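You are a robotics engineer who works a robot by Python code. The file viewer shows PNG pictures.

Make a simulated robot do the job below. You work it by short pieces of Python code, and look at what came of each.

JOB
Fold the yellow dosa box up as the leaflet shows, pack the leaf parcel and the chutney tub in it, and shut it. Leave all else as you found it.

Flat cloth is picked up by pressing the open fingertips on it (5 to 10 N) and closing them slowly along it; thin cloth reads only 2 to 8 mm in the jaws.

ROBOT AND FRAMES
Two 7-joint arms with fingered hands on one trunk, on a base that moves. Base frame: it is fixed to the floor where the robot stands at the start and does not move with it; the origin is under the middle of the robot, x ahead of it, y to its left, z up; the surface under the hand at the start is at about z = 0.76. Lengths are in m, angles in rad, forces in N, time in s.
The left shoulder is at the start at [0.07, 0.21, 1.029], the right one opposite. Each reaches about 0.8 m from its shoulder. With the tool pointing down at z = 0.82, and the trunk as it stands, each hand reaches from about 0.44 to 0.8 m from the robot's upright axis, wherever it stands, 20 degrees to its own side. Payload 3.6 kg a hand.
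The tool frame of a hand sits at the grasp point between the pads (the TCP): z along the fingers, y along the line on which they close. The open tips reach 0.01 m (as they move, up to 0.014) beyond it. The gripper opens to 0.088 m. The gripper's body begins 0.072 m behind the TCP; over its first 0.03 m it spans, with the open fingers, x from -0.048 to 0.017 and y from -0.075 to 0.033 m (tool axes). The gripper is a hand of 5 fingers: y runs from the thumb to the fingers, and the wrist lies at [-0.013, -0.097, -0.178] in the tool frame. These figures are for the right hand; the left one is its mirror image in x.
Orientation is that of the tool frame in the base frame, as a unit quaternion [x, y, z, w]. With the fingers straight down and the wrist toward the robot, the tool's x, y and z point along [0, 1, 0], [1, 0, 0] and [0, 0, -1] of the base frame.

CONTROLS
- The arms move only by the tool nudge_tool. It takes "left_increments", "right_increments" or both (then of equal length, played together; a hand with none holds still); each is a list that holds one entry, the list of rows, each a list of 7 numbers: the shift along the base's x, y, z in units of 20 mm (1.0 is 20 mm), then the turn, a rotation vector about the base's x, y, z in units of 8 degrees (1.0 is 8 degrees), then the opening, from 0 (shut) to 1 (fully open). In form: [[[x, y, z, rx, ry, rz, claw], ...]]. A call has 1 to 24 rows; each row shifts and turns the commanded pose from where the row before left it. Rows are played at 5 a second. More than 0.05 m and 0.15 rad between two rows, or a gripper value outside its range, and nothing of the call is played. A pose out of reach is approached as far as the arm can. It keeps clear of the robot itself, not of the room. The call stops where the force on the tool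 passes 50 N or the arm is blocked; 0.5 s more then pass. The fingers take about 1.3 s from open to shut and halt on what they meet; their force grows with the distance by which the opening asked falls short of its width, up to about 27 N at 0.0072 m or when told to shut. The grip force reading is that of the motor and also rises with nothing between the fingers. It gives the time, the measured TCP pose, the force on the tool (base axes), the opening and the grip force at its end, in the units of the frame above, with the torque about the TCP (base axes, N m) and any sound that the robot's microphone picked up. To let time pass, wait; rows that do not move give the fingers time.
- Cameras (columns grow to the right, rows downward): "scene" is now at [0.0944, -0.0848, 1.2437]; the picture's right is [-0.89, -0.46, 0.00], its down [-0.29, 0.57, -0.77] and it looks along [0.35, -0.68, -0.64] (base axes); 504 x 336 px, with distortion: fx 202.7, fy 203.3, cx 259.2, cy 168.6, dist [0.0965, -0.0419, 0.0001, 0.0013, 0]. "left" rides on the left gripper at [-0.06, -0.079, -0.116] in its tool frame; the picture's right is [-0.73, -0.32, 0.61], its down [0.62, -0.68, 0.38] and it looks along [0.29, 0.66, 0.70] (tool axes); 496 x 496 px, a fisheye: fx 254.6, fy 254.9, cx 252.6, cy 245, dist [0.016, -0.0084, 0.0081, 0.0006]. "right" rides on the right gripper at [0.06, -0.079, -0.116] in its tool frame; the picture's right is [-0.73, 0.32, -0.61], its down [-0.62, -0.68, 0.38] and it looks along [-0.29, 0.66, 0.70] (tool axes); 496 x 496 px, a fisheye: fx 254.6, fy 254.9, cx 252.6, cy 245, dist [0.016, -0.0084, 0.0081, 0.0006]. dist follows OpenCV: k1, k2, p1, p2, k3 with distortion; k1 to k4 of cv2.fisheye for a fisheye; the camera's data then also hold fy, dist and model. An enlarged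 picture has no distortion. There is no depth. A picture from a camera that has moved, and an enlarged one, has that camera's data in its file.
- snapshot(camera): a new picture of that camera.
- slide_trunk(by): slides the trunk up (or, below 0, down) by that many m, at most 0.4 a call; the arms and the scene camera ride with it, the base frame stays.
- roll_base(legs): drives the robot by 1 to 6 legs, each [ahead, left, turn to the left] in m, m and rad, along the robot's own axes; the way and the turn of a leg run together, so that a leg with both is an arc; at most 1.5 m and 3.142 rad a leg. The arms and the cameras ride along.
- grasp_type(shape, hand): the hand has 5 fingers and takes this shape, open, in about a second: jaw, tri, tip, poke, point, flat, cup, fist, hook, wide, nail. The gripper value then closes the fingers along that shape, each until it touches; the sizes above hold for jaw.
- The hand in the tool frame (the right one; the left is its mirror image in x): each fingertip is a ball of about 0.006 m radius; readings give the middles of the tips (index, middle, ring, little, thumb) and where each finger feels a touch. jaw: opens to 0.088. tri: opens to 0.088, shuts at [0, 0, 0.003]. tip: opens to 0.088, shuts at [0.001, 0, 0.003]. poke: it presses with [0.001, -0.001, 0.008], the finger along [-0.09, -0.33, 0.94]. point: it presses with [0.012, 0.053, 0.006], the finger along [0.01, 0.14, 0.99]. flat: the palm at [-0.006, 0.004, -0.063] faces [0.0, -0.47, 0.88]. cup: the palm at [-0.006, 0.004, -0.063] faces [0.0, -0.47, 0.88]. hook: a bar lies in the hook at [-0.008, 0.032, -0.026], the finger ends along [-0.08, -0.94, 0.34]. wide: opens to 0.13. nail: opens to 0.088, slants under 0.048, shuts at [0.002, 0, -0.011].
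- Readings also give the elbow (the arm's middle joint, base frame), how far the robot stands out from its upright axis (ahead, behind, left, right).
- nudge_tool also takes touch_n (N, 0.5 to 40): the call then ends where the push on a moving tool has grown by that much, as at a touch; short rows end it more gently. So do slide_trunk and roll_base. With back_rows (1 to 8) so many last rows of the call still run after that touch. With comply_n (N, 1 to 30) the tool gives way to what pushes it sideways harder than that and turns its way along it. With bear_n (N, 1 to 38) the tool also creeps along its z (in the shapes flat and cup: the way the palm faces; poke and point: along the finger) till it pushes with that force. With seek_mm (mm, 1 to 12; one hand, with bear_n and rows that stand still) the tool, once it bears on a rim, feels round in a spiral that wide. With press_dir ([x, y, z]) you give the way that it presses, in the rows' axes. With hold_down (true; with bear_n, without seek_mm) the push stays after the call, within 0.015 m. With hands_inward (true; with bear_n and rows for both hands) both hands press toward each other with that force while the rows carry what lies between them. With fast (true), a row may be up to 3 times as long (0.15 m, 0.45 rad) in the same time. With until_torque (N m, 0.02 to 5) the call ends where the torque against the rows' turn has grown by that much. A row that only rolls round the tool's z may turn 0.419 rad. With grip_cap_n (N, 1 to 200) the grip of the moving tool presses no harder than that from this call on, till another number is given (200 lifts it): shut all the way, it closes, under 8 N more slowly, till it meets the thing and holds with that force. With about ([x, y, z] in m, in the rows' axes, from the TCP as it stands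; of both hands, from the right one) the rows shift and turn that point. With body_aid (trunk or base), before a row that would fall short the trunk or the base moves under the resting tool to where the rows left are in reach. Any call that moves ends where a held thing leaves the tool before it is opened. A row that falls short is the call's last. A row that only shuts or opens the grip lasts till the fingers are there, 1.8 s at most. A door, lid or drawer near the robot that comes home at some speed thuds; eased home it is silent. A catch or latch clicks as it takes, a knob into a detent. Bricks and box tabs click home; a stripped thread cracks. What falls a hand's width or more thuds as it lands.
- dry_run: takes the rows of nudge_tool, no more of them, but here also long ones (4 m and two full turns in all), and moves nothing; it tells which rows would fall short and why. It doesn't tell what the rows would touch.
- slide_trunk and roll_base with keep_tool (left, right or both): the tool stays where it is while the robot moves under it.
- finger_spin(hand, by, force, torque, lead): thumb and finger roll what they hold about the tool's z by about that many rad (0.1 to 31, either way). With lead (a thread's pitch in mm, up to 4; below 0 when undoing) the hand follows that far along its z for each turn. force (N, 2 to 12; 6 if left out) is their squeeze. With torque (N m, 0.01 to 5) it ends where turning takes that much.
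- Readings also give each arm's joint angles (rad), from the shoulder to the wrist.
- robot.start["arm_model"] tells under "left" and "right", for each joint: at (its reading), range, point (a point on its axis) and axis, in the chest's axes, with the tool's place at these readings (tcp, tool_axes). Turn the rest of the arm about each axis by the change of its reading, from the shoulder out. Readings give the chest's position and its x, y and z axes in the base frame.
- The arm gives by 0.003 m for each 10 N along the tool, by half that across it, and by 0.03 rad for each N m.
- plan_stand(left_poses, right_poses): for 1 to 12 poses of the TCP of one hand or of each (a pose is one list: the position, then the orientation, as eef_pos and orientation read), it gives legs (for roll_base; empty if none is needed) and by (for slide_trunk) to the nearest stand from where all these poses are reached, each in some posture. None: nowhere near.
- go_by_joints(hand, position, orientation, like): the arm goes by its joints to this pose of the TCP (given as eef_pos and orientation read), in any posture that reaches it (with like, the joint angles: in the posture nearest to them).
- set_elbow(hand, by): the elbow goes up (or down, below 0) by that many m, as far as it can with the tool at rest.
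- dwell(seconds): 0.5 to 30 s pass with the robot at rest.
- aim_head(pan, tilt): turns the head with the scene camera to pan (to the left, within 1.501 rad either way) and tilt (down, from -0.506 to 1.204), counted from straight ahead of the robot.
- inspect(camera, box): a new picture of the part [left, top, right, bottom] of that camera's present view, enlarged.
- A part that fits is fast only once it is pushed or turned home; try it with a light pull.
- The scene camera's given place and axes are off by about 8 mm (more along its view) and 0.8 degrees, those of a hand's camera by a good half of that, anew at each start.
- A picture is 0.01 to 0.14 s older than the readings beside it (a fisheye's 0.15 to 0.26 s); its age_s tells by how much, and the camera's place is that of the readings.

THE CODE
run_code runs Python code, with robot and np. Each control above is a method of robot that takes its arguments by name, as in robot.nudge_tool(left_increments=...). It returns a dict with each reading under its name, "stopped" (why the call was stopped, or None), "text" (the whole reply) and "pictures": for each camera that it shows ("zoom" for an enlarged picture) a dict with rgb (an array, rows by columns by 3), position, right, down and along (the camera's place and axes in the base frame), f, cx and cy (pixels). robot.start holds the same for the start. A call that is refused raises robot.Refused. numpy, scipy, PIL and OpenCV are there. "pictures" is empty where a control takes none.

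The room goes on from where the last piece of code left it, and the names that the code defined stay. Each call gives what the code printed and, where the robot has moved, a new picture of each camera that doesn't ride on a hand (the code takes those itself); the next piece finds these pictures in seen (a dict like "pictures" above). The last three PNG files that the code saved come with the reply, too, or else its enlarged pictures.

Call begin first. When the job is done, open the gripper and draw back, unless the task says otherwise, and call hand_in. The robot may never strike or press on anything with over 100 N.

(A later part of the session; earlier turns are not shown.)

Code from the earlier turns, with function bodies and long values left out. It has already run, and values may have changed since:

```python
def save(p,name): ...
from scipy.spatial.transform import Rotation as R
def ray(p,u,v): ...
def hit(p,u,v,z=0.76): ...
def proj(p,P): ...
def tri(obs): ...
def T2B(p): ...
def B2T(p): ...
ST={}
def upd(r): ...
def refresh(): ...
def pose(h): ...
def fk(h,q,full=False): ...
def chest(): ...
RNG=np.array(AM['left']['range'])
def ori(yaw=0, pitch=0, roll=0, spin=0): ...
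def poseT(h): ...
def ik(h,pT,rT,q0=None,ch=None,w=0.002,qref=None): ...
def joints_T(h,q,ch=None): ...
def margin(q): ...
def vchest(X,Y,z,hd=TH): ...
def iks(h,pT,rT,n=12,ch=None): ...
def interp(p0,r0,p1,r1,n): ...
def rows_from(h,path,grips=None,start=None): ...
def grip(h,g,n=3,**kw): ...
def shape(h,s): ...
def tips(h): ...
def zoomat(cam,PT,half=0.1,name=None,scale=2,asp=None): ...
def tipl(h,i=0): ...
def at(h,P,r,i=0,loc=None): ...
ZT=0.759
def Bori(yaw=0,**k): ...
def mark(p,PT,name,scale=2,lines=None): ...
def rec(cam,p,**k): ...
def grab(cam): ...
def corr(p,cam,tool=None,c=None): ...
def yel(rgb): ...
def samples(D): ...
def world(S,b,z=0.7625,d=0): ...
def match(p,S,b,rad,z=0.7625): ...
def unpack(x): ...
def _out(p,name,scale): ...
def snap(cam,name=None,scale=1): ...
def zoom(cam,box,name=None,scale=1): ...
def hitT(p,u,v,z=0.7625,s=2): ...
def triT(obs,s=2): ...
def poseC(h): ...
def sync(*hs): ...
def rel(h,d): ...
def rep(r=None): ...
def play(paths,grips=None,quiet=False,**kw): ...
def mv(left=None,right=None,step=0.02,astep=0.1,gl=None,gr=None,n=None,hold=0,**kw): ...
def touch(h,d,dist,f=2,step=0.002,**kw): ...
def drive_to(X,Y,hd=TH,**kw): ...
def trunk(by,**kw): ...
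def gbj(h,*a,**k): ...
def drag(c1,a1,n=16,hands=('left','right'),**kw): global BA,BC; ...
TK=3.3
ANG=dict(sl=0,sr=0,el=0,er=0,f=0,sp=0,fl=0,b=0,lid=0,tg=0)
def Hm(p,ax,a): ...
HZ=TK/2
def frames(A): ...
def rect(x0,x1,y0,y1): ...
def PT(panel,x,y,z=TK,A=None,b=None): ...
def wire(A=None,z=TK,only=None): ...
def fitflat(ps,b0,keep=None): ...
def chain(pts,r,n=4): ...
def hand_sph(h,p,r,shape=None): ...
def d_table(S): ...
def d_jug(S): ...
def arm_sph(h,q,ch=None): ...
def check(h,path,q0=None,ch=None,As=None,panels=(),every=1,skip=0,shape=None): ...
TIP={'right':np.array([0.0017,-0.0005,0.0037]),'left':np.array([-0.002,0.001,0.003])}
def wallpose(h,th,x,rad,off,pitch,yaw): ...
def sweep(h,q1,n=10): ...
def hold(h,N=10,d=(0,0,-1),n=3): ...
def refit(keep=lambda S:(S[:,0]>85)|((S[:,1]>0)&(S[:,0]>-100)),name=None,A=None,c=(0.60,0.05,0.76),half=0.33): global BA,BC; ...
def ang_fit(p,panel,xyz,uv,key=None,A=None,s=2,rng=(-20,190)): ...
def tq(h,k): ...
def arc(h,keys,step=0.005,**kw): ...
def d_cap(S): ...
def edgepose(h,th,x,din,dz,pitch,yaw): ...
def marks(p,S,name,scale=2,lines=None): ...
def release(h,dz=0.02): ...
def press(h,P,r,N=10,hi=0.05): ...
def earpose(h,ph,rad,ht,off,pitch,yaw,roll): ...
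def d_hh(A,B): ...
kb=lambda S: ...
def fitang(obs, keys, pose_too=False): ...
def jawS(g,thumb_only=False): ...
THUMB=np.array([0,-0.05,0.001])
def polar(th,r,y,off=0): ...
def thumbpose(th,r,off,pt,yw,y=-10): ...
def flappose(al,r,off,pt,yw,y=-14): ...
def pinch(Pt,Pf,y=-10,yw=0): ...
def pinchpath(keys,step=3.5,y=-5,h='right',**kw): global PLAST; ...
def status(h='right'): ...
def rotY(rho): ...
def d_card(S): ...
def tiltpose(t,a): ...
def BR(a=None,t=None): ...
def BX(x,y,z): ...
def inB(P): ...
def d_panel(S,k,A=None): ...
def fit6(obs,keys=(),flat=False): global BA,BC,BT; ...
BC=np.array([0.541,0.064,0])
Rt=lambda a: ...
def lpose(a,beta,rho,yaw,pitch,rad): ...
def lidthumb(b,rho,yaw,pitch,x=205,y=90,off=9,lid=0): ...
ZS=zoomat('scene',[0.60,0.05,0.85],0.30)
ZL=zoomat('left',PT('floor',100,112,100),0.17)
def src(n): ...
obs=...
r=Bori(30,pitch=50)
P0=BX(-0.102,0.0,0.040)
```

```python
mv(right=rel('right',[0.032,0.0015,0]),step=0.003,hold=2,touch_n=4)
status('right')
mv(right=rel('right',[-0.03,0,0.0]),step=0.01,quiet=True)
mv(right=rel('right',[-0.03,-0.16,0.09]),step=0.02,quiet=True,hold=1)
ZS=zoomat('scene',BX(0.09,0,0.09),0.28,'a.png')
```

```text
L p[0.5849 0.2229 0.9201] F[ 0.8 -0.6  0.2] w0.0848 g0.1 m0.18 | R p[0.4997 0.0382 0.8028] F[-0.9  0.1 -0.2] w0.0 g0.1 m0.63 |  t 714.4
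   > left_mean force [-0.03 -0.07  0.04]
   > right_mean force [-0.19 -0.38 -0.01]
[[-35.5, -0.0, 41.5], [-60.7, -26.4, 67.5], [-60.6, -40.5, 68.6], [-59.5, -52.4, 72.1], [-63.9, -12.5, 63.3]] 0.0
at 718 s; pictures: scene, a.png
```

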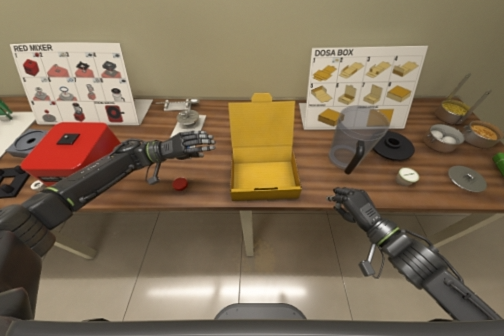

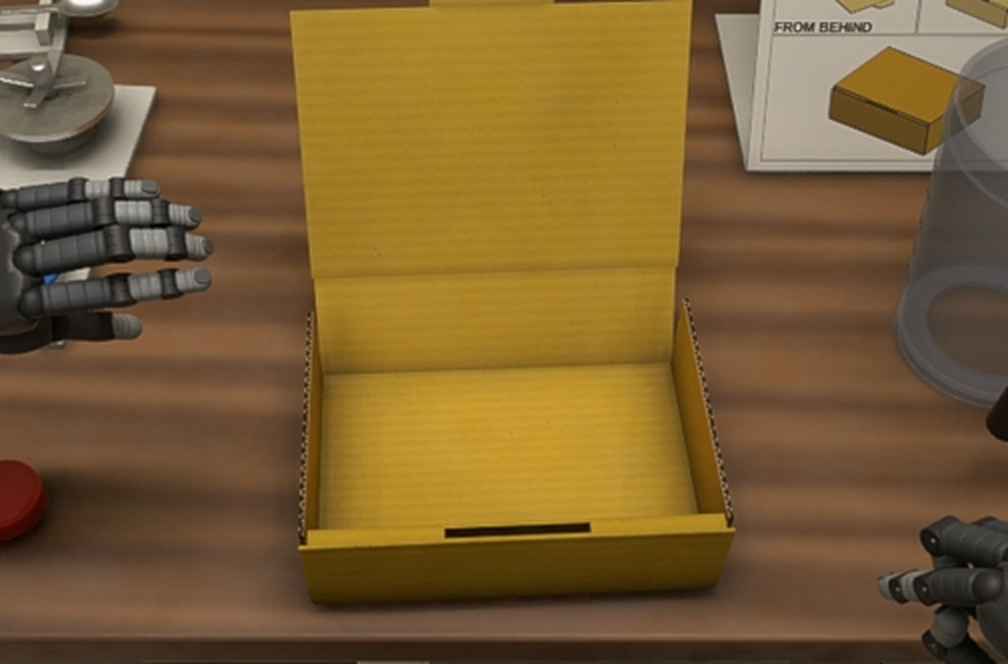

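```python
BC=BC+[0.054,0,0]
obs=[(ZS,'lid',(301.7,112.8,TK),(290,13)),(ZS,'lid',(143,112.8,TK),(311,278)),(ZS,'lid',(143,-112.8,TK),(679,266)),
(ZS,'sl',(78,173.7,HZ),(311,312)),(ZS,'sr',(78,-173.7,HZ),(686,299)),(ZS,'f',(-143,113,0),(299,547)),(ZS,'f',(-143,-113,0),(735,528)),
(ZS,'floor',(79.5,111,TK),(326,374)),(ZS,'floor',(79.5,-111,TK),(671,363))]
fit6(obs,('b','lid'),flat=True)
print('touch says front wall at', poseT('right')[0])
upd(robot.aim_head(pan=-0.9,tilt=0.85))
p=snap('scene','b.png',2)
zz=zoomat('scene',[0.63,-0.62,0.78],0.3,'c.png')
```

```text
box [0.5912 0.045 ] yaw 2.6 z 0.0 tilt,roll [0. 0.] {'b': 57.0, 'lid': 9.1} err [0.3 2.3 1.2 2.  1.1 1.2 0.9 3.2 1.8]
touch says front wall at [ 0.4396 -0.1203  0.8946]
at 720 s; pictures: scene, b.png, c.png
```

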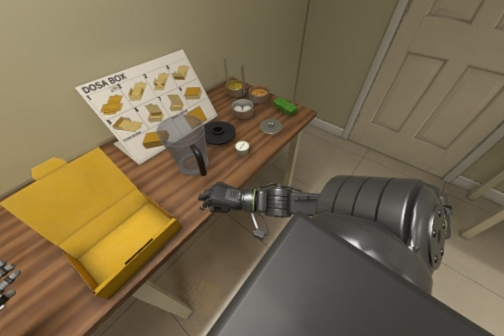

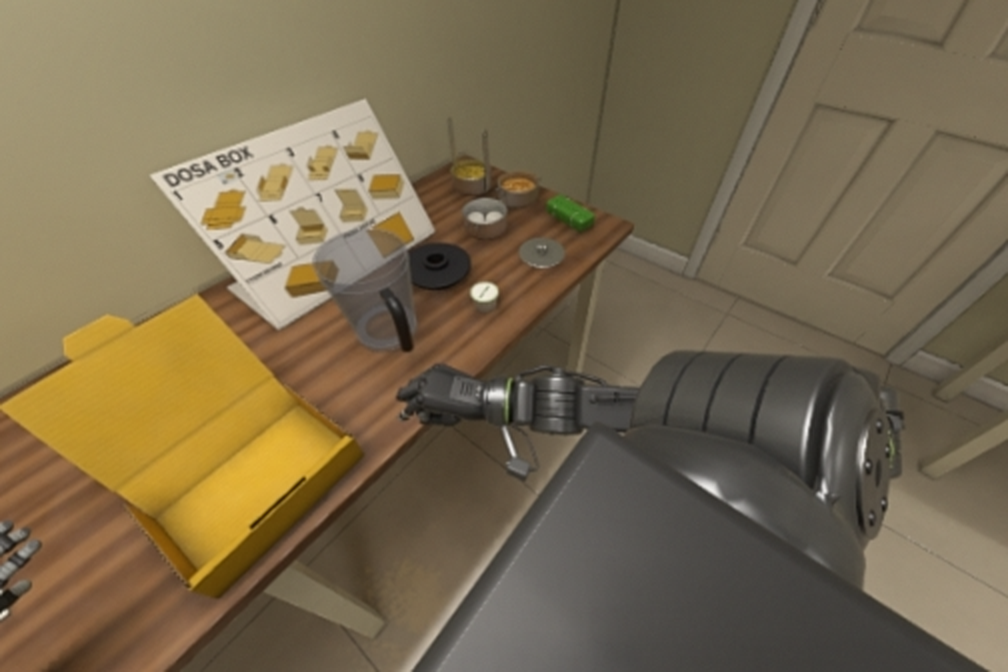

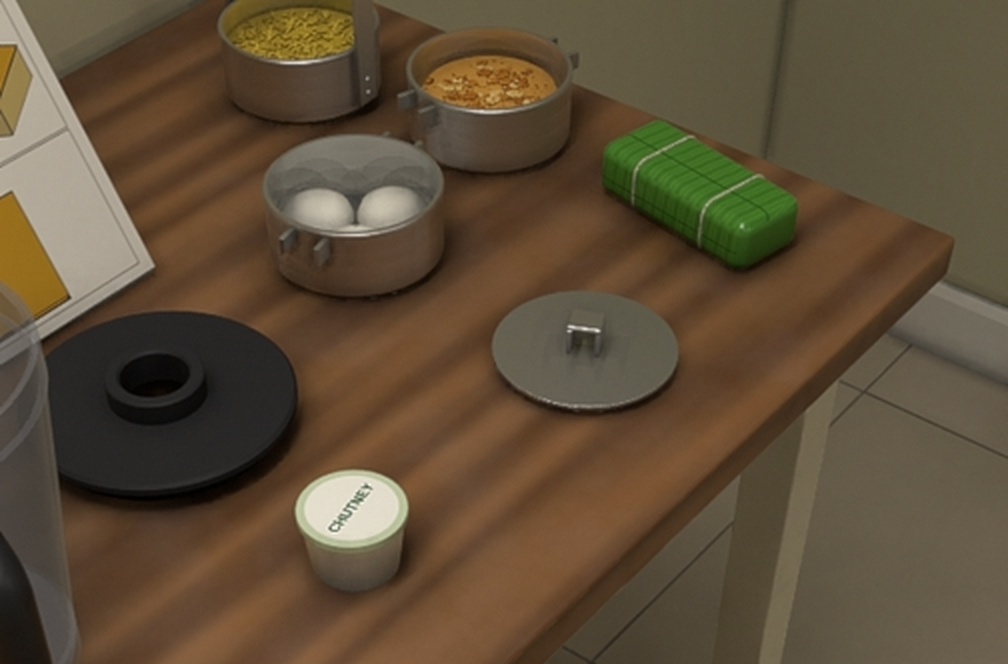

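```python
for nm,uv in dict(wall=(650,272),wall2=(690,284),door=(885,365),leg2=(930,474),leg3=(940,400),tleg=(578,372),tleg0=(375,635)).items(): print(nm,np.round(hitT(p,*uv,z=0),3))
print('corner',hitT(zz,953,238,z=ZT), 'edge',hitT(zz,700,95+20,z=ZT))
print('tub bottom front',hitT(zz,357,590,z=ZT))
for z in (0.795,0.80,0.805): print(z,[np.round(hitT(zz,*uv,z=z),3) for uv in((352,508),(295,508),(410,508))])
print('parcel bottom',[np.round(hitT(zz,*uv,z=ZT),3) for uv in((604,188),(738,270),(796,240))])
for z in (0.79,0.80): print(z,[np.round(hitT(zz,*uv,z=z),3) for uv in((604,150),(658,120),(797,200),(745,232))])
ZP0=zz
```

```text
wall [ 0.624 -1.681  0.   ]
wall2 [ 0.43  -1.717  0.   ]
door [-0.369 -1.724  0.   ]
leg2 [-0.562 -1.302  0.   ]
leg3 [-0.554 -1.663  0.   ]
tleg [ 0.568 -0.927  0.   ]
tleg0 [0.533 0.136 0.   ]
corner [ 0.481  -0.8957  0.759 ] edge [ 0.69   -0.9183  0.759 ]
tub bottom front [ 0.5733 -0.4228  0.759 ]
0.795 [array([ 0.589, -0.44 ,  0.795]), array([ 0.612, -0.422,  0.795]), array([ 0.566, -0.458,  0.795])]
0.8 [array([ 0.585, -0.436,  0.8  ]), array([ 0.608, -0.418,  0.8  ]), array([ 0.562, -0.454,  0.8  ])]
0.805 [array([ 0.581, -0.432,  0.805]), array([ 0.604, -0.415,  0.805]), array([ 0.559, -0.45 ,  0.805])]
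parcel bottom [array([ 0.689, -0.803,  0.759]), array([ 0.57 , -0.781,  0.759]), array([ 0.559, -0.831,  0.759])]
0.79 [array([ 0.688, -0.798,  0.79 ]), array([ 0.681, -0.849,  0.79 ]), array([ 0.56 , -0.826,  0.79 ]), array([ 0.567, -0.777,  0.79 ])]
0.8 [array([ 0.679, -0.784,  0.8  ]), array([ 0.672, -0.835,  0.8  ]), array([ 0.553, -0.812,  0.8  ]), array([ 0.56 , -0.764,  0.8  ])]
at 720 s; pictures: none, as the robot has not moved
```

```python
qn=np.array([0,0.9,-0.5,1.9,0.1,0.3,0.7])
print(RNG)
for (X,Y,z) in((0.1,-0.70,1.17),(0.1,-0.80,1.17),(0.12,-0.75,1.25)):
    ch=vchest(X,Y,z)
    print(X,Y,z)
    check('right',[(np.array([0.625,-0.815,zz_]),ori(80)) for zz_ in (0.95,0.85,0.775)],q0=qn,ch=ch,shape='jaw')
print('place')
for (X,Y,z) in((0.1,0.15,1.17),(0.1,0.25,1.17),(0.1,0.25,1.25)):
    ch=vchest(X,Y,z)
    print(X,Y,z)
    check('right',[(BX(0.0,-0.03,zz_),Bori(0)) for zz_ in (0.15,0.08,0.02)],q0=qn,ch=ch,shape='jaw',panels=('f','b','lid','sr'))
print('park left')
p0,r0=poseC('left')
check('left',interp(p0,r0,np.array([0.40,0.28,0.98]),ori(-35,pitch=35),5),panels=('lid',))
```

```text
[[-1.1519  2.9671]
 [-0.4014  2.5656]
 [-2.5656  2.5656]
 [ 0.0349  2.5133]
 [-2.8623  2.8623]
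 [-1.4137  1.4137]
 [-3.002   3.002 ]]
0.1 -0.7 1.17
0 [ 0.625 -0.815  0.95 ] e0,0.00 m0.02 tab181(21) jug408  [ 1.   0.6 -0.8  1.6  1.5 -1.4 -0.6]
1 [ 0.625 -0.815  0.85 ] e0,0.00 m0.18 tab81(21) jug407  [ 0.8  0.6 -0.9  1.5  1.4 -1.2 -0.8]
2 [ 0.625 -0.815  0.775] e0,0.00 m0.30 tab7(21) jug407  [ 0.7  0.6 -0.9  1.4  1.4 -1.1 -0.9]
0.1 -0.8 1.17
0 [ 0.625 -0.815  0.95 ] e0,0.00 m0.02 tab181(21) jug408  [ 1.   0.4 -0.9  1.6  1.3 -1.4 -0.5]
1 [ 0.625 -0.815  0.85 ] e0,0.00 m0.19 tab81(21) jug407  [ 0.9  0.4 -0.9  1.5  1.2 -1.2 -0.6]
2 [ 0.625 -0.815  0.775] e0,0.00 m0.32 tab7(21) jug407  [ 0.8  0.3 -1.   1.3  1.2 -1.1 -0.8]
0.12 -0.75 1.25
0 [ 0.625 -0.815  0.95 ] e0,0.00 m0.13 tab181(21) jug408  [ 0.8  0.5 -0.9  1.6  1.3 -1.3 -0.6]
1 [ 0.625 -0.815  0.85 ] e0,0.00 m0.30 tab81(21) jug407  [ 0.7  0.5 -0.9  1.4  1.3 -1.1 -0.8]
2 [ 0.625 -0.815  0.775] e0,0.00 m0.42 tab7(21) jug407  [ 0.6  0.4 -0.9  1.2  1.3 -1.  -1. ]
place
0.1 0.15 1.17
0 [0.593 0.015 0.909] e0,0.00 m0.02 tab140(21) jug164 f:82(0) b:104(21) lid:88(21) sr:97(30) [ 1.1  0.8 -1.3  2.1  0.7 -1.4  1.2]
1 [0.593 0.015 0.839] e0,0.00 m0.15 tab70(21) jug140 f:26(0) b:58(21) lid:60(21) sr:48(39) [ 1.   0.8 -1.4  2.   0.5 -1.3  1.3]
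2 [0.593 0.015 0.779] e0,0.00 m0.26 tab11(21) jug126 f:18(6) b:25(21) lid:53(41) sr:34(44) [ 0.9  0.8 -1.5  1.9  0.4 -1.2  1.3]
0.1 0.25 1.17
0 [0.593 0.015 0.909] e0,0.00 m0.03 tab140(21) jug172 f:82(0) b:104(21) lid:88(21) sr:97(30) [ 0.6  1.  -0.6  2.1  0.7 -1.4  0.8]
1 [0.593 0.015 0.839] e0,0.00 m0.19 tab70(21) jug162 f:26(0) b:58(21) lid:60(21) sr:48(39) [ 0.4  0.9 -0.7  2.   0.5 -1.2  0.8]
2 [0.593 0.015 0.779] e0,0.00 m0.34 tab11(21) jug162 f:18(6) b:25(21) lid:53(41) sr:34(44) [ 0.4  0.9 -0.7  1.9  0.4 -1.1  0.8]
0.1 0.25 1.25
0 [0.593 0.015 0.909] e0,0.00 m0.20 tab140(21) jug172 f:82(0) b:104(21) lid:88(21) sr:97(30) [ 0.4  0.9 -0.7  2.   0.5 -1.2  0.8]
1 [0.593 0.015 0.839] e0,0.00 m0.37 tab70(21) jug162 f:26(0) b:58(21) lid:60(21) sr:48(39) [ 0.3  0.8 -0.7  1.9  0.4 -1.   0.8]
2 [0.593 0.015 0.779] e0,0.00 m0.52 tab11(21) jug162 f:18(6) b:25(21) lid:53(41) sr:34(44) [ 0.3  0.7 -0.7  1.7  0.3 -0.9  0.8]
park left
0 [0.548 0.233 0.931] e0,0.00 m0.53 tab123(68) jug395 lid:184(0) [ 0.7  1.1 -1.1  1.6 -0.   0.9  0.7]
1 [0.511 0.245 0.944] e0,0.00 m0.61 tab138(0) jug411 lid:221(30) [ 0.5  1.3 -1.   1.9  0.2  0.6  0.7]
2 [0.474 0.257 0.956] e0,0.00 m0.34 tab154(0) jug429 lid:253(30) [ 0.4  1.5 -1.   2.2  0.6  0.4  0.3]
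3 [0.437 0.268 0.968] e0,0.00 m0.10 tab182(0) jug451 lid:286(30) [ 0.5  1.7 -1.1  2.4  1.4  0.3 -0.3]
4 [0.4  0.28 0.98] e25,0.05 m0.02 tab217(0) jug475 lid:322(30) [ 0.3  1.9 -1.   2.5  1.7  0.4 -0.4]
at 720 s; pictures: none, as the robot has not moved
```

```python
upd(robot.aim_head(pan=0,tilt=0.9))
trunk(0.10)
p0,r0=poseC('left')
check('left',interp(p0,r0,np.array([0.46,0.26,1.05]),ori(-45,pitch=40),4),panels=('lid',))
p0,r0=poseC('right')
check('right',interp(p0,r0,np.array([0.52,-0.03,1.0]),ori(75,pitch=10),5),panels=('lid','f'),shape='jaw')
```

```text
0 [0.554 0.232 1.027] e0,0.00 m0.52 tab217(68) jug413 lid:212(0) [ 0.7  1.1 -1.1  1.6 -0.   0.9  0.8]
1 [0.523 0.241 1.035] e0,0.00 m0.66 tab229(0) jug426 lid:244(30) [ 0.6  1.2 -1.1  1.8  0.1  0.6  0.7]
2 [0.491 0.251 1.042] e0,0.00 m0.41 tab240(0) jug440 lid:267(30) [ 0.4  1.4 -1.   2.1  0.4  0.3  0.6]
3 [0.46 0.26 1.05] e0,0.00 m0.19 tab256(0) jug457 lid:292(30) [ 0.4  1.6 -1.   2.3  1.4  0.2 -0.2]
0 [ 0.457 -0.102  0.994] e0,0.00 m0.22 tab201(0) jug158 lid:274(30) f:161(0) [-0.3  1.1 -0.3  2.3  0.  -0.1  0.7]
1 [ 0.473 -0.084  0.995] e0,0.00 m0.26 tab204(0) jug154 lid:255(30) f:156(0) [ 0.3  1.3 -0.9  2.3  0.4 -0.2  0.5]
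2 [ 0.489 -0.066  0.997] e0,0.00 m0.34 tab209(0) jug149 lid:238(30) f:154(0) [ 0.7  1.2 -1.1  2.2  1.2 -0.3 -0.2]
3 [ 0.504 -0.048  0.998] e0,0.00 m0.46 tab216(0) jug147 lid:222(39) f:155(0) [ 0.8  1.  -1.1  2.1  1.4 -0.6 -0.4]
4 [ 0.52 -0.03  1.  ] e0,0.00 m0.54 tab224(0) jug149 lid:205(39) f:159(0) [ 1.   0.9 -1.1  1.9  1.6 -0.9 -0.5]
at 723 s; pictures: scene
```

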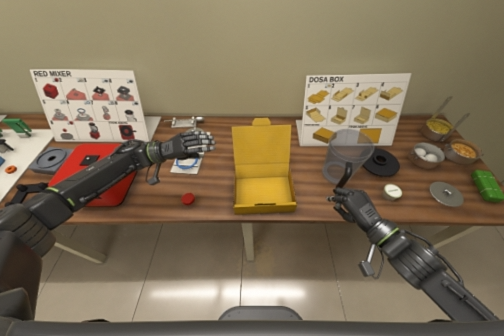

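```python
mv(left=(np.array([0.48,0.31,1.06]),ori(-30,pitch=45)),right=(np.array([0.50,-0.04,1.02]),ori(72,pitch=12)),hold=1)
shape('right','jaw')
drive_to(0.06,-0.75)
rep()
zz=zoomat('scene',[0.66,-0.75,0.78],0.25,'c.png')
pr=snap('right','d.png',2)
```

```text
L p[0.4795 0.3101 1.0619] F[ 0.6 -0.3 -0.6] w0.0848 g0.0 m0.19 | R p[ 0.4992 -0.0415  1.021 ] F[ 0.5 -1.1  0. ] w0.0 g0.0 m0.47 |  t 725.9
base [ 0.0681 -0.7637] -0.741 None
L p[ 0.4936 -0.5009  1.061 ] F[0.2 0.3 0.2] w0.0848 g0.1 m0.19 | R p[ 0.5172 -0.8536  1.021 ] F[-0.1  0.5  0. ] w0.0823 g0.0 m0.47 |  t 731.5
at 731 s; pictures: scene, c.png, d.png
```

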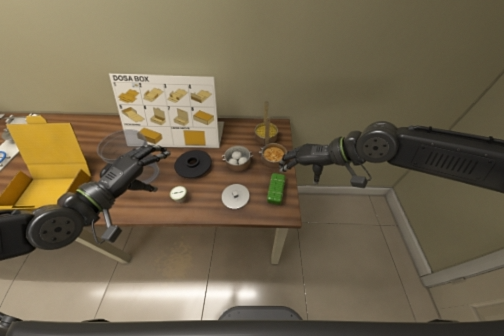

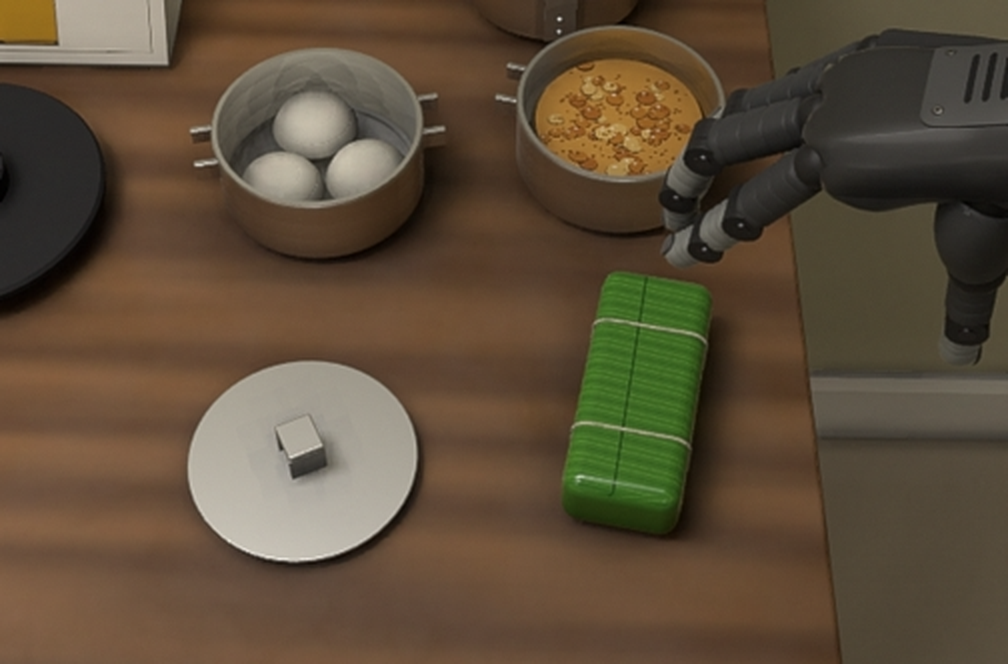

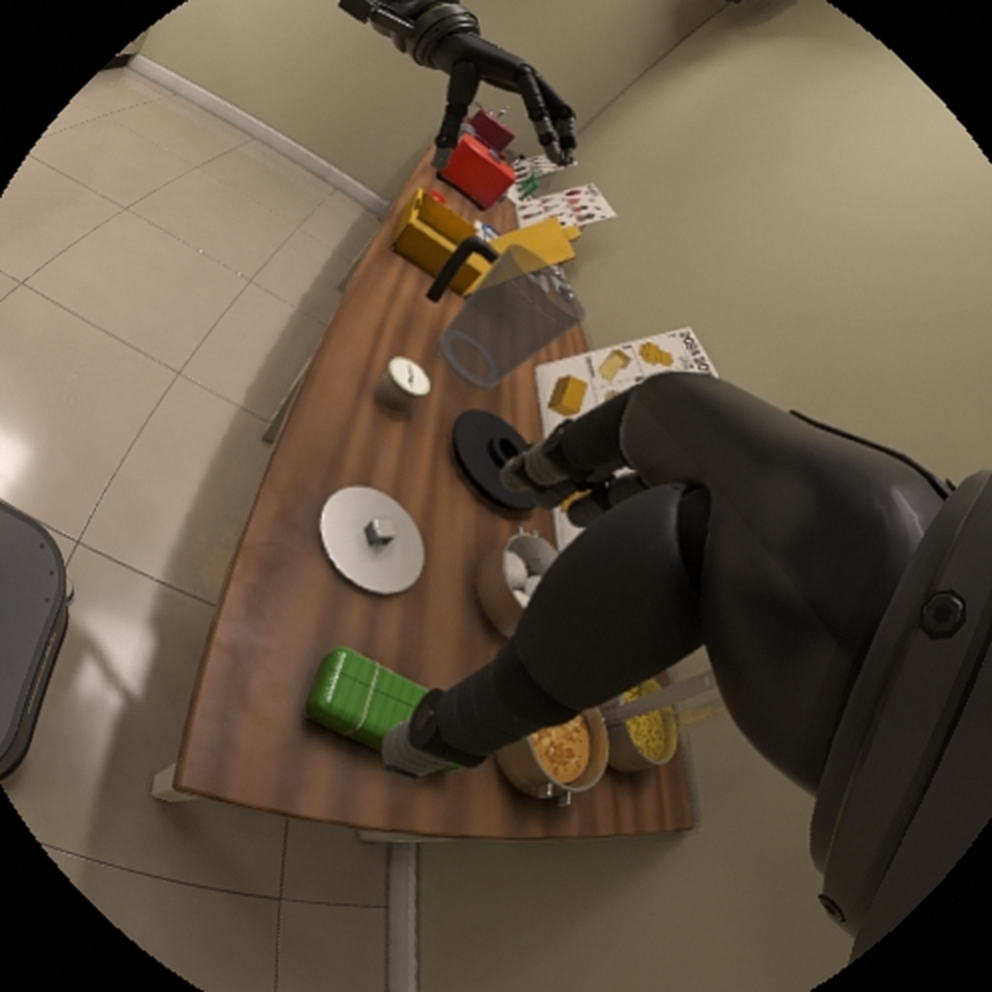

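```python
ZP1=zz
print(triT([(ZP1,622,428),(ZP0,745,186)]), triT([(ZP1,639,325),(ZP0,676,143)]))
print(triT([(ZP1,622,428),(pr,373,668)]))
for z in(0.785,0.79,0.795):
    print(z,[np.round(hitT(ZP1,*uv,z=z)[:2],3) for uv in((608,272),(713,286),(564,482),(682,500),(592,322),(708,340),(571,425),(692,445))])
print([np.round(hitT(ZP1,*uv,z=ZT)[:2],3) for uv in((570,520),(672,535),(815,420),(835,640))])
ZT1=zoomat('scene',[0.59,-0.44,0.78],0.1,'a.png')
ZP2=zoomat('scene',[0.625,-0.815,0.78],0.12,'b.png')
```

```text
(array([ 0.5897, -0.8056,  0.8012]), array([0.0033, 0.0033])) (array([ 0.647 , -0.8153,  0.8038]), array([0.0022, 0.0022]))
(array([ 0.5805, -0.8034,  0.8253]), array([0.0013, 0.0013]))
0.785 [array([ 0.695, -0.802]), array([ 0.687, -0.855]), array([ 0.574, -0.779]), array([ 0.565, -0.833]), array([ 0.664, -0.794]), array([ 0.654, -0.851]), array([ 0.605, -0.783]), array([ 0.595, -0.839])]
0.79 [array([ 0.691, -0.802]), array([ 0.683, -0.854]), array([ 0.571, -0.779]), array([ 0.563, -0.833]), array([ 0.661, -0.793]), array([ 0.651, -0.85 ]), array([ 0.601, -0.782]), array([ 0.592, -0.839])]
0.795 [array([ 0.688, -0.802]), array([ 0.68 , -0.854]), array([ 0.568, -0.779]), array([ 0.56 , -0.832]), array([ 0.657, -0.793]), array([ 0.647, -0.849]), array([ 0.598, -0.782]), array([ 0.589, -0.838])]
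[array([ 0.568, -0.783]), array([ 0.561, -0.831]), array([ 0.625, -0.904]), array([ 0.509, -0.902])]
at 731 s; pictures: a.png, b.png
```

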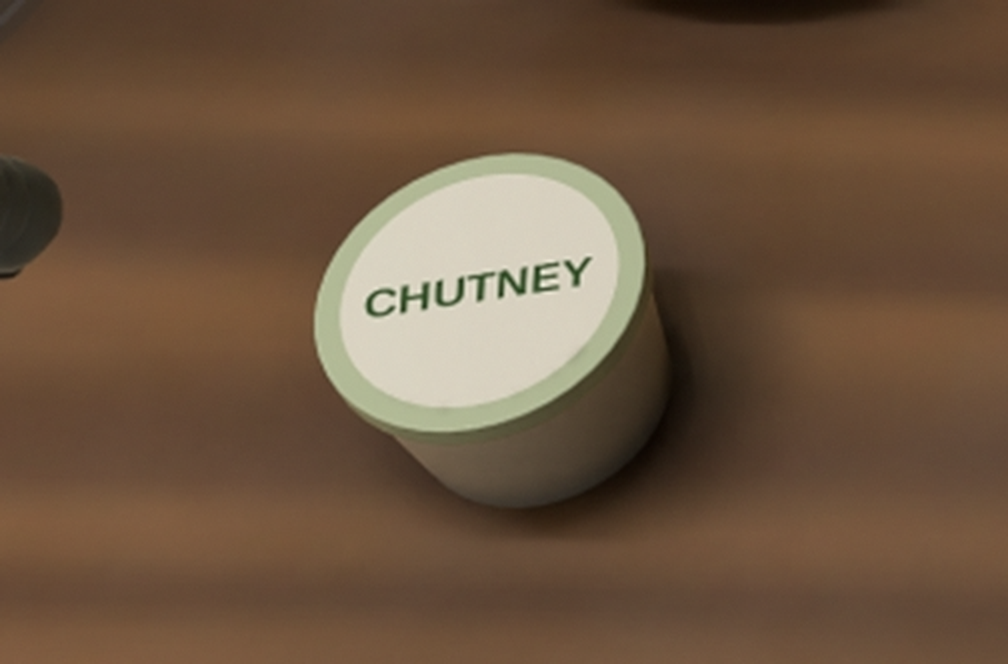

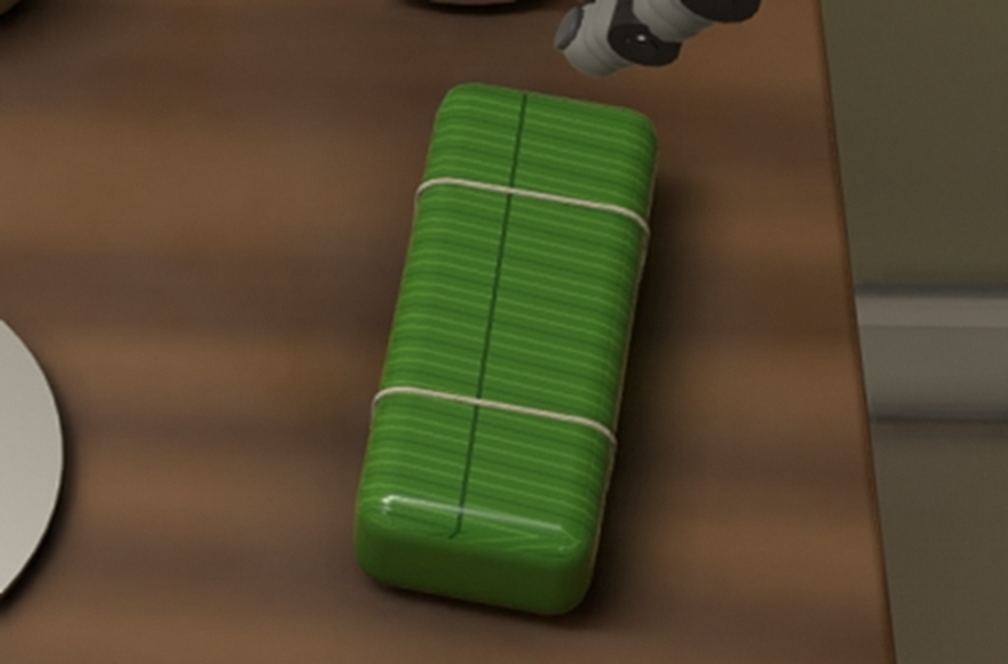

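```python
PC=np.array([0.623,-0.816,ZT]); ra=ori(80)
def boxw(c,yaw,L,W,H):
    r=R.from_euler('z',yaw,degrees=True); q=np.array([[1,1],[1,-1],[-1,-1],[-1,1],[1,1]])*[L/2,W/2]
    return [c+r.apply(np.c_[q,np.full(5,z)]) for z in(0,H)]
G=PC+ra.apply([0.004,0,0])
p0,r0=poseC('right')
check('right',interp(p0,r0,G+[0,0,0.11],ra,3)+[(G+[0,0,0.019],ra)])
mv(right=(G+[0,0,0.105],ra),hold=2)
pr=snap('right'); mark(pr,[],'a.png',lines=boxw(PC,-10,0.13,0.057,0.037))
ps=zoomat('scene',PC+[0,0,0.04],0.15); mark(ps,tips('right'),'b.png',lines=boxw(PC,-10,0.13,0.057,0.037))
```

```text
0 [ 0.551 -0.841  0.97 ] e0,0.00 m0.70 tab196(0) jug452  [ 1.3  0.9 -1.6  1.8  1.7 -0.6 -0.6]
1 [ 0.585 -0.828  0.92 ] e0,0.00 m0.75 tab149(0) jug428  [ 1.2  0.7 -1.6  1.5  1.8 -0.7 -0.7]
2 [ 0.619 -0.815  0.869] e0,0.00 m0.67 tab100(21) jug408  [ 1.2  0.5 -1.6  1.2  1.9 -0.7 -0.9]
3 [ 0.619 -0.815  0.778] e0,0.00 m0.68 tab10(21) jug408  [ 1.   0.3 -1.5  0.8  1.9 -0.7 -1.3]
L p[ 0.4934 -0.5013  1.0612] F[ 0.6 -0.7 -0.1] w0.0848 g0.1 m0.19 | R p[ 0.6207 -0.8143  0.8653] F[-0.1 -0.3 -0.2] w0.0823 g0.0 m0.67 |  t 734.7
   > left_mean force [-0.4   0.07  0.11]
   > right_mean force [ 0.47 -0.12 -0.12]
at 735 s; pictures: scene, a.png, b.png
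```

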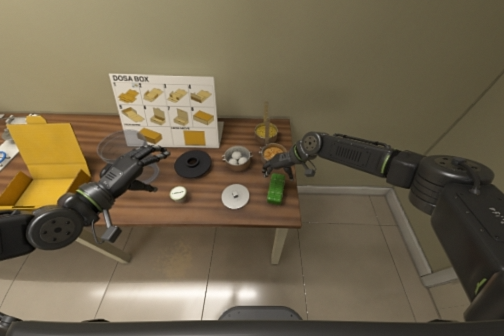

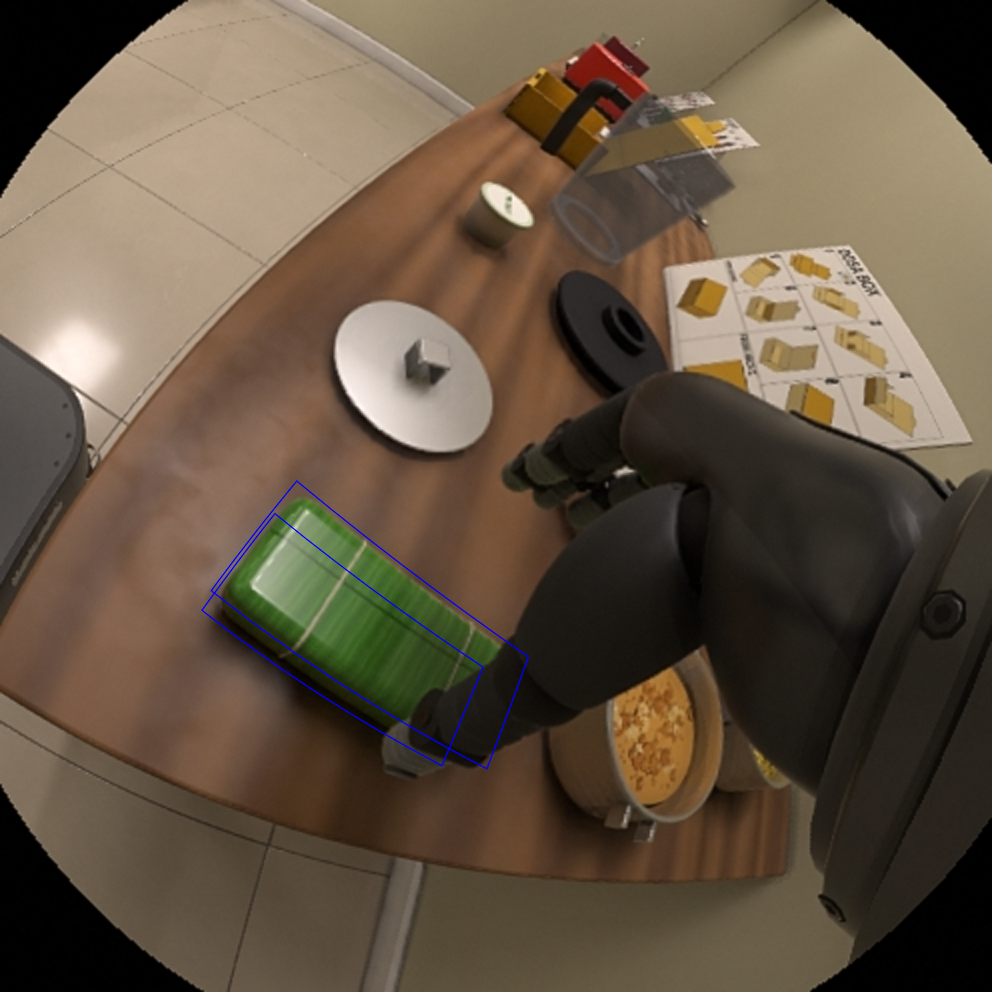

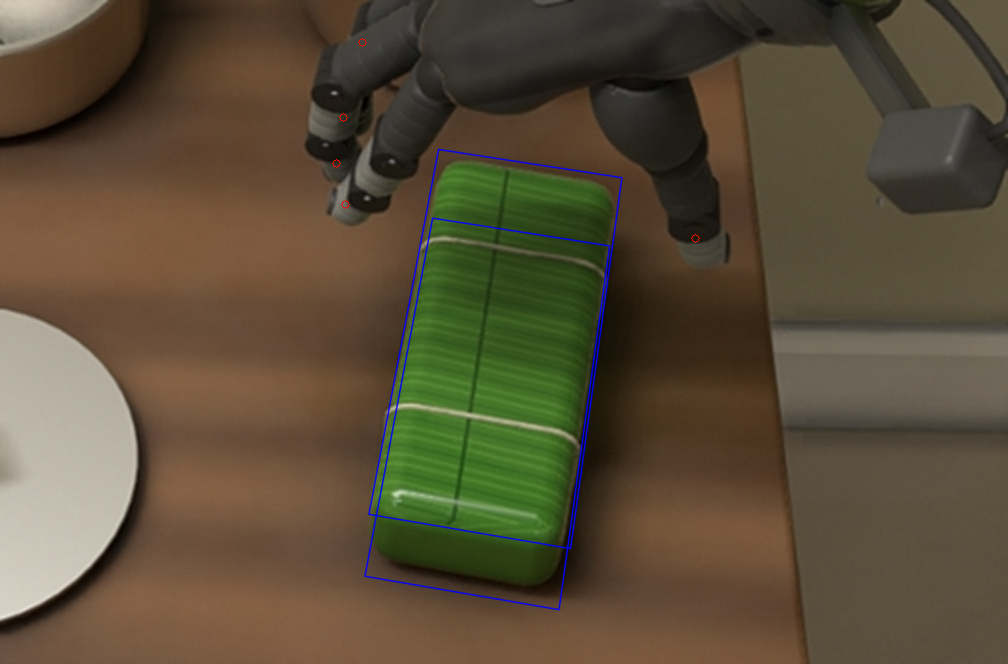

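```python
mv(right=(G+[0,0,0.06],ra),step=0.015,quiet=True)
mv(right=(G+[0,0,0.018],ra),step=0.005,hold=2,touch_n=4)
r=grip('right',0.0,4,grip_cap_n=10); rep(r)
r=mv(right=rel('right',[0,0,0.03]),step=0.006,hold=4)
print(np.round(B2T(ST['right_torque']),3), ST['right_fingertips'])
pr=snap('right','a.png',2)
```

```text
L p[ 0.4934 -0.5012  1.0611] F[0.8 0.1 0.9] w0.0848 g0.2 m0.18 | R p[ 0.6211 -0.8157  0.7775] F[ 0.1 -0.2  0.1] w0.0823 g0.1 m0.69 |  t 738.7
   > left_mean force [-0.22 -0.24  0.26]
   > right_mean force [-0.1   0.06 -0.15]
L p[ 0.4934 -0.5012  1.0611] F[-0.4  0.2  0.1] w0.0848 g0.0 m0.18 | R p[ 0.6212 -0.8154  0.7776] F[-0.2 -0.5  0. ] w0.0561 g10.7 m0.69 |  t 740.8
   > left_mean force [-0.15  0.12 -0.11]
   > right_mean force [-0.09  0.07  0.15]
   > right_touch: [[0.0073, 0.0316, -0.0192], [-0.0092, 0.0313, 0.0024], [-0.0233, 0.031, -0.0003], [-0.0362, 0.0306, -0.0197], [0.0011, -0.0235, 0.003]]
L p[ 0.4935 -0.5012  1.0611] F[-0.4 -0.4 -0.2] w0.0848 g0.0 m0.18 | R p[ 0.62   -0.8152  0.8081] F[ 0.1  0.1 -2. ] w0.058 g10.0 m0.69 |  t 743.1
   > left_mean force [-0.03  0.21 -0.05]
   > right_mean force [ 0.15 -0.05 -1.49]
   > right_touch: [[0.0068, 0.0309, -0.0185], [-0.0088, 0.0301, 0.0039], -, [-0.0359, 0.0294, -0.0172], [0.0001, -0.0256, 0.0025]]
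[0.    0.014 0.03 ] [[0.005, 0.0408, 0.0046], [-0.0086, 0.0343, 0.0032], [-0.0233, 0.0354, -0.0003], [-0.035, 0.0344, -0.0094], [0.0007, -0.0295, 0.0034]]
at 743 s; pictures: scene, a.png
```

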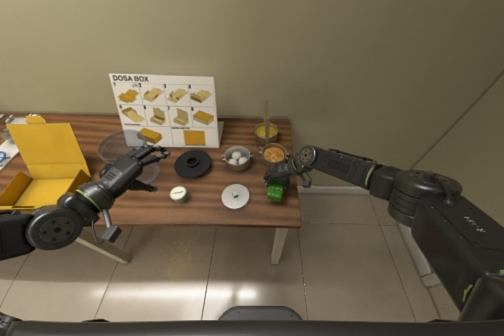

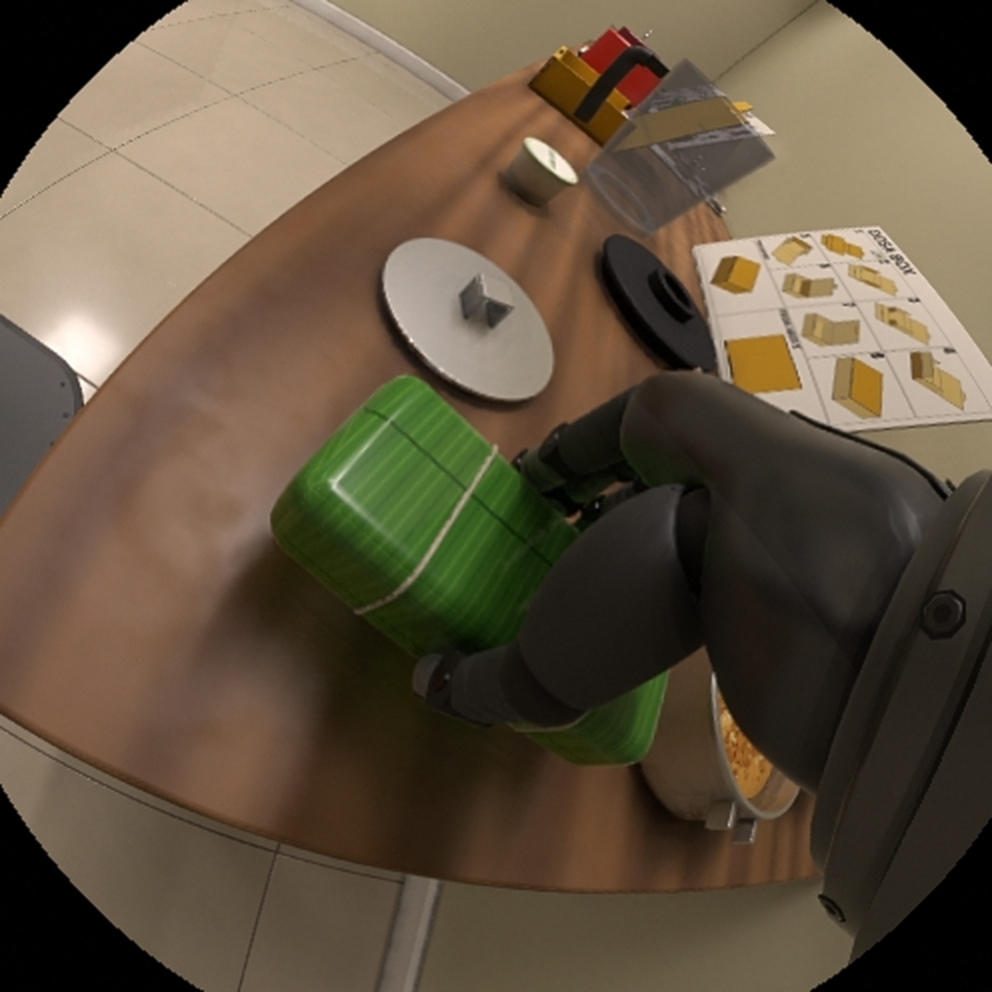

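```python
p0,r0=poseC('right')
check('right',interp(p0,r0,np.array([0.60,-0.82,0.90]),ra,2)+interp(np.array([0.60,-0.82,0.90]),ra,np.array([0.49,-0.88,1.01]),ori(72,pitch=8),3))
mv(right=(np.array([0.60,-0.82,0.90]),ra),step=0.012,quiet=True)
mv(right=(np.array([0.49,-0.88,1.01]),ori(72,pitch=8)),step=0.015,hold=2)
```

```text
0 [ 0.61  -0.818  0.854] e0,0.00 m0.70 tab85(21) jug412  [ 1.1  0.5 -1.6  1.2  1.8 -0.7 -0.9]
1 [ 0.6  -0.82  0.9 ] e0,0.00 m0.67 tab132(21) jug416  [ 1.2  0.6 -1.6  1.4  1.8 -0.7 -0.8]
2 [ 0.563 -0.84   0.937] e0,0.00 m0.73 tab167(0) jug444  [ 1.3  0.8 -1.6  1.7  1.7 -0.7 -0.6]
3 [ 0.527 -0.86   0.973] e0,0.00 m0.59 tab202(0) jug476  [ 1.3  1.  -1.6  1.9  1.6 -0.7 -0.5]
4 [ 0.49 -0.88  1.01] e0,0.00 m0.38 tab236(0) jug510  [ 1.3  1.1 -1.6  2.1  1.6 -0.6 -0.4]
L p[ 0.4943 -0.5028  1.0617] F[0.2 0.6 0.8] w0.0848 g0.2 m0.19 | R p[ 0.4911 -0.8812  1.0095] F[-0.1  0.  -1.5] w0.0571 g10.1 m0.38 |  t 749.3
   > left_mean force [ 0.21  0.   -0.39]
   > right_mean force [-0.08  0.01 -1.57]
   > right_touch: [[0.0069, 0.0311, -0.0182], [-0.009, 0.0306, 0.0032], [-0.0234, 0.0302, 0.0001], -, [-0.0007, -0.025, 0.0036]]
at 749 s; pictures: scene
```

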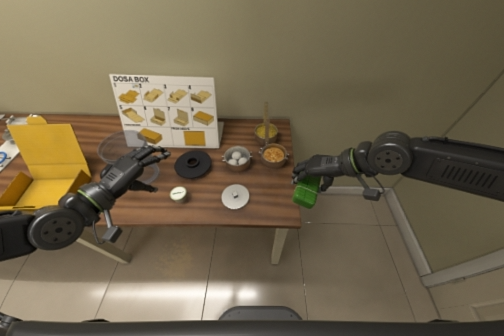

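```python
drive_to(0.075,0.19)
rep()
ZS=zoomat('scene',BX(0.04,0,0.09),0.28); mark(ZS,[],'a.png',lines=wire())
```

```text
base [0.0831 0.1701] -0.774 None
L p[0.5183 0.412  1.0622] F[-0.1 -0.5  0.6] w0.0848 g0.1 m0.19 | R p[0.5035 0.035  1.0087] F[ 0.7  0.1 -1.1] w0.0579 g10.3 m0.38 |  t 754.7
at 755 s; pictures: scene, a.png
```

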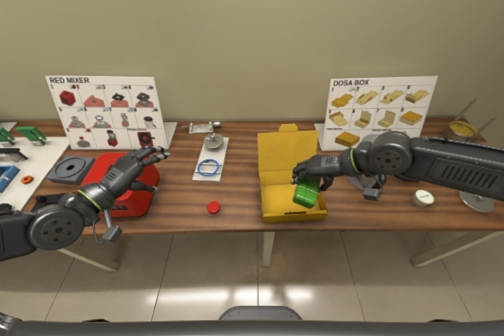

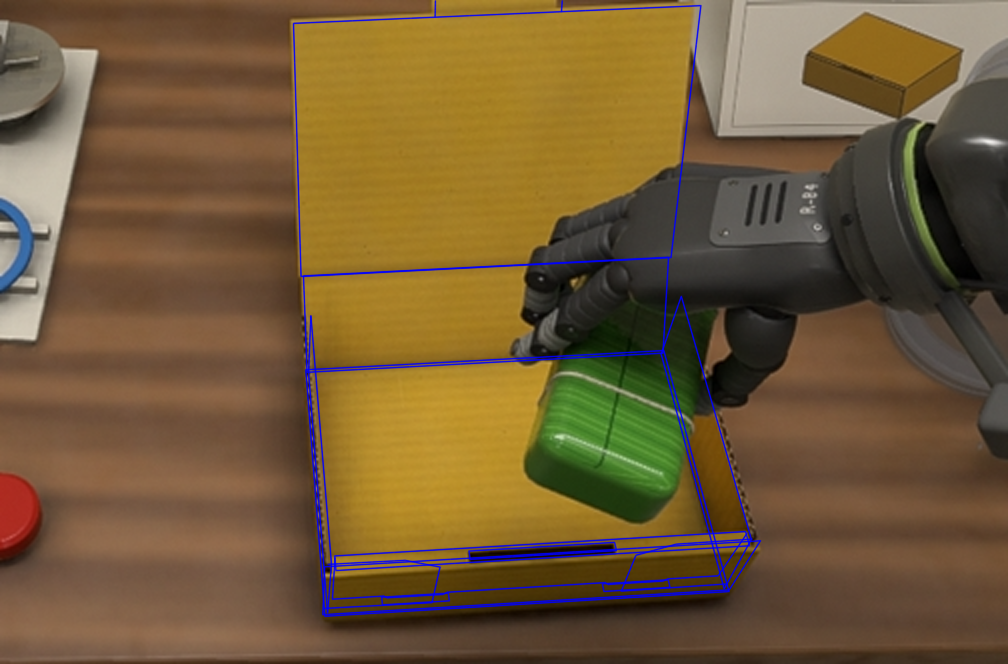

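```python
rb=Bori(0)
A1=(BX(-0.02,-0.030,0.19),Bori(20,pitch=4)); A2=(BX(0.003,-0.030,0.115),rb); A3=(BX(0.003,-0.030,0.022),rb)
p0,r0=poseC('right')
check('right',interp(p0,r0,*A1,3)+interp(*A1,*A2,2)+interp(*A2,*A3,2),panels=('f','b','lid','sr'))
mv(right=A1,step=0.012,astep=0.07,quiet=True); mv(right=A2,step=0.01,astep=0.06,hold=2)
print(np.round(ST['right_joint angles'],2))
def parcelw():
    p,r=poseT('right'); q=np.array([[1,1],[1,-1],[-1,-1],[-1,1],[1,1]])*[0.064,0.028]+[-0.002,0.002]
    return [p+r.apply(np.c_[q,np.full(5,z)]) for z in(-0.018,0.018)]
pr=snap('right'); mark(pr,[],'a.png',lines=wire(only=['floor','sr','sl','sp'])+parcelw())
ps=zoomat('scene',BX(0,0,0.06),0.2); mark(ps,[],'b.png',lines=parcelw())
```

```text
0 [0.527 0.028 0.989] e0,0.00 m0.39 tab216(0) jug206 f:151(0) b:215(30) lid:182(39) sr:163(0) [ 1.3  1.1 -1.6  2.1  1.2 -0.6  0.2]
1 [0.55  0.021 0.969] e0,0.00 m0.41 tab197(0) jug199 f:132(0) b:182(30) lid:151(30) sr:146(0) [ 1.1  1.1 -1.5  2.1  0.8 -0.7  0.6]
2 [0.573 0.014 0.949] e0,0.00 m0.46 tab179(0) jug190 f:114(0) b:151(21) lid:121(30) sr:130(0) [ 1.   1.  -1.5  2.1  0.6 -0.9  0.9]
3 [0.584 0.015 0.912] e0,0.00 m0.41 tab143(0) jug174 f:80(0) b:112(21) lid:95(30) sr:105(0) [ 1.   0.9 -1.5  1.9  0.5 -1.   1.1]
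4 [0.596 0.015 0.874] e0,0.00 m0.34 tab105(21) jug164 f:52(0) b:75(21) lid:71(21) sr:70(30) [ 0.9  0.8 -1.4  1.8  0.4 -1.1  1.2]
5 [0.596 0.015 0.828] e0,0.00 m0.43 tab59(21) jug162 f:26(1) b:49(21) lid:54(21) sr:42(39) [ 0.8  0.7 -1.5  1.7  0.3 -1.   1.3]
6 [0.596 0.015 0.781] e0,0.00 m0.53 tab13(21) jug152 f:21(6) b:24(21) lid:50(41) sr:35(44) [ 0.8  0.6 -1.5  1.5  0.3 -0.9  1.3]
L p[0.5187 0.414  1.061 ] F[0.2 0.1 1.2] w0.0848 g0.0 m0.19 | R p[0.5947 0.0166 0.8752] F[-0.4 -0.1 -1.7] w0.0571 g10.1 m0.35 |  t 759.8
   > left_mean force [-0.02  0.08  0.32]
   > right_mean force [ 0.3   0.08 -1.91]
   > right_touch: [[0.0063, 0.0302, -0.0179], [-0.0084, 0.0307, 0.0032], [-0.0235, 0.0307, -0.0004], -, [0.0001, -0.0251, 0.0035]]
[ 0.98  0.77 -1.53  1.83  0.41 -1.07  1.3 ]
at 760 s; pictures: scene, a.png, b.png
```

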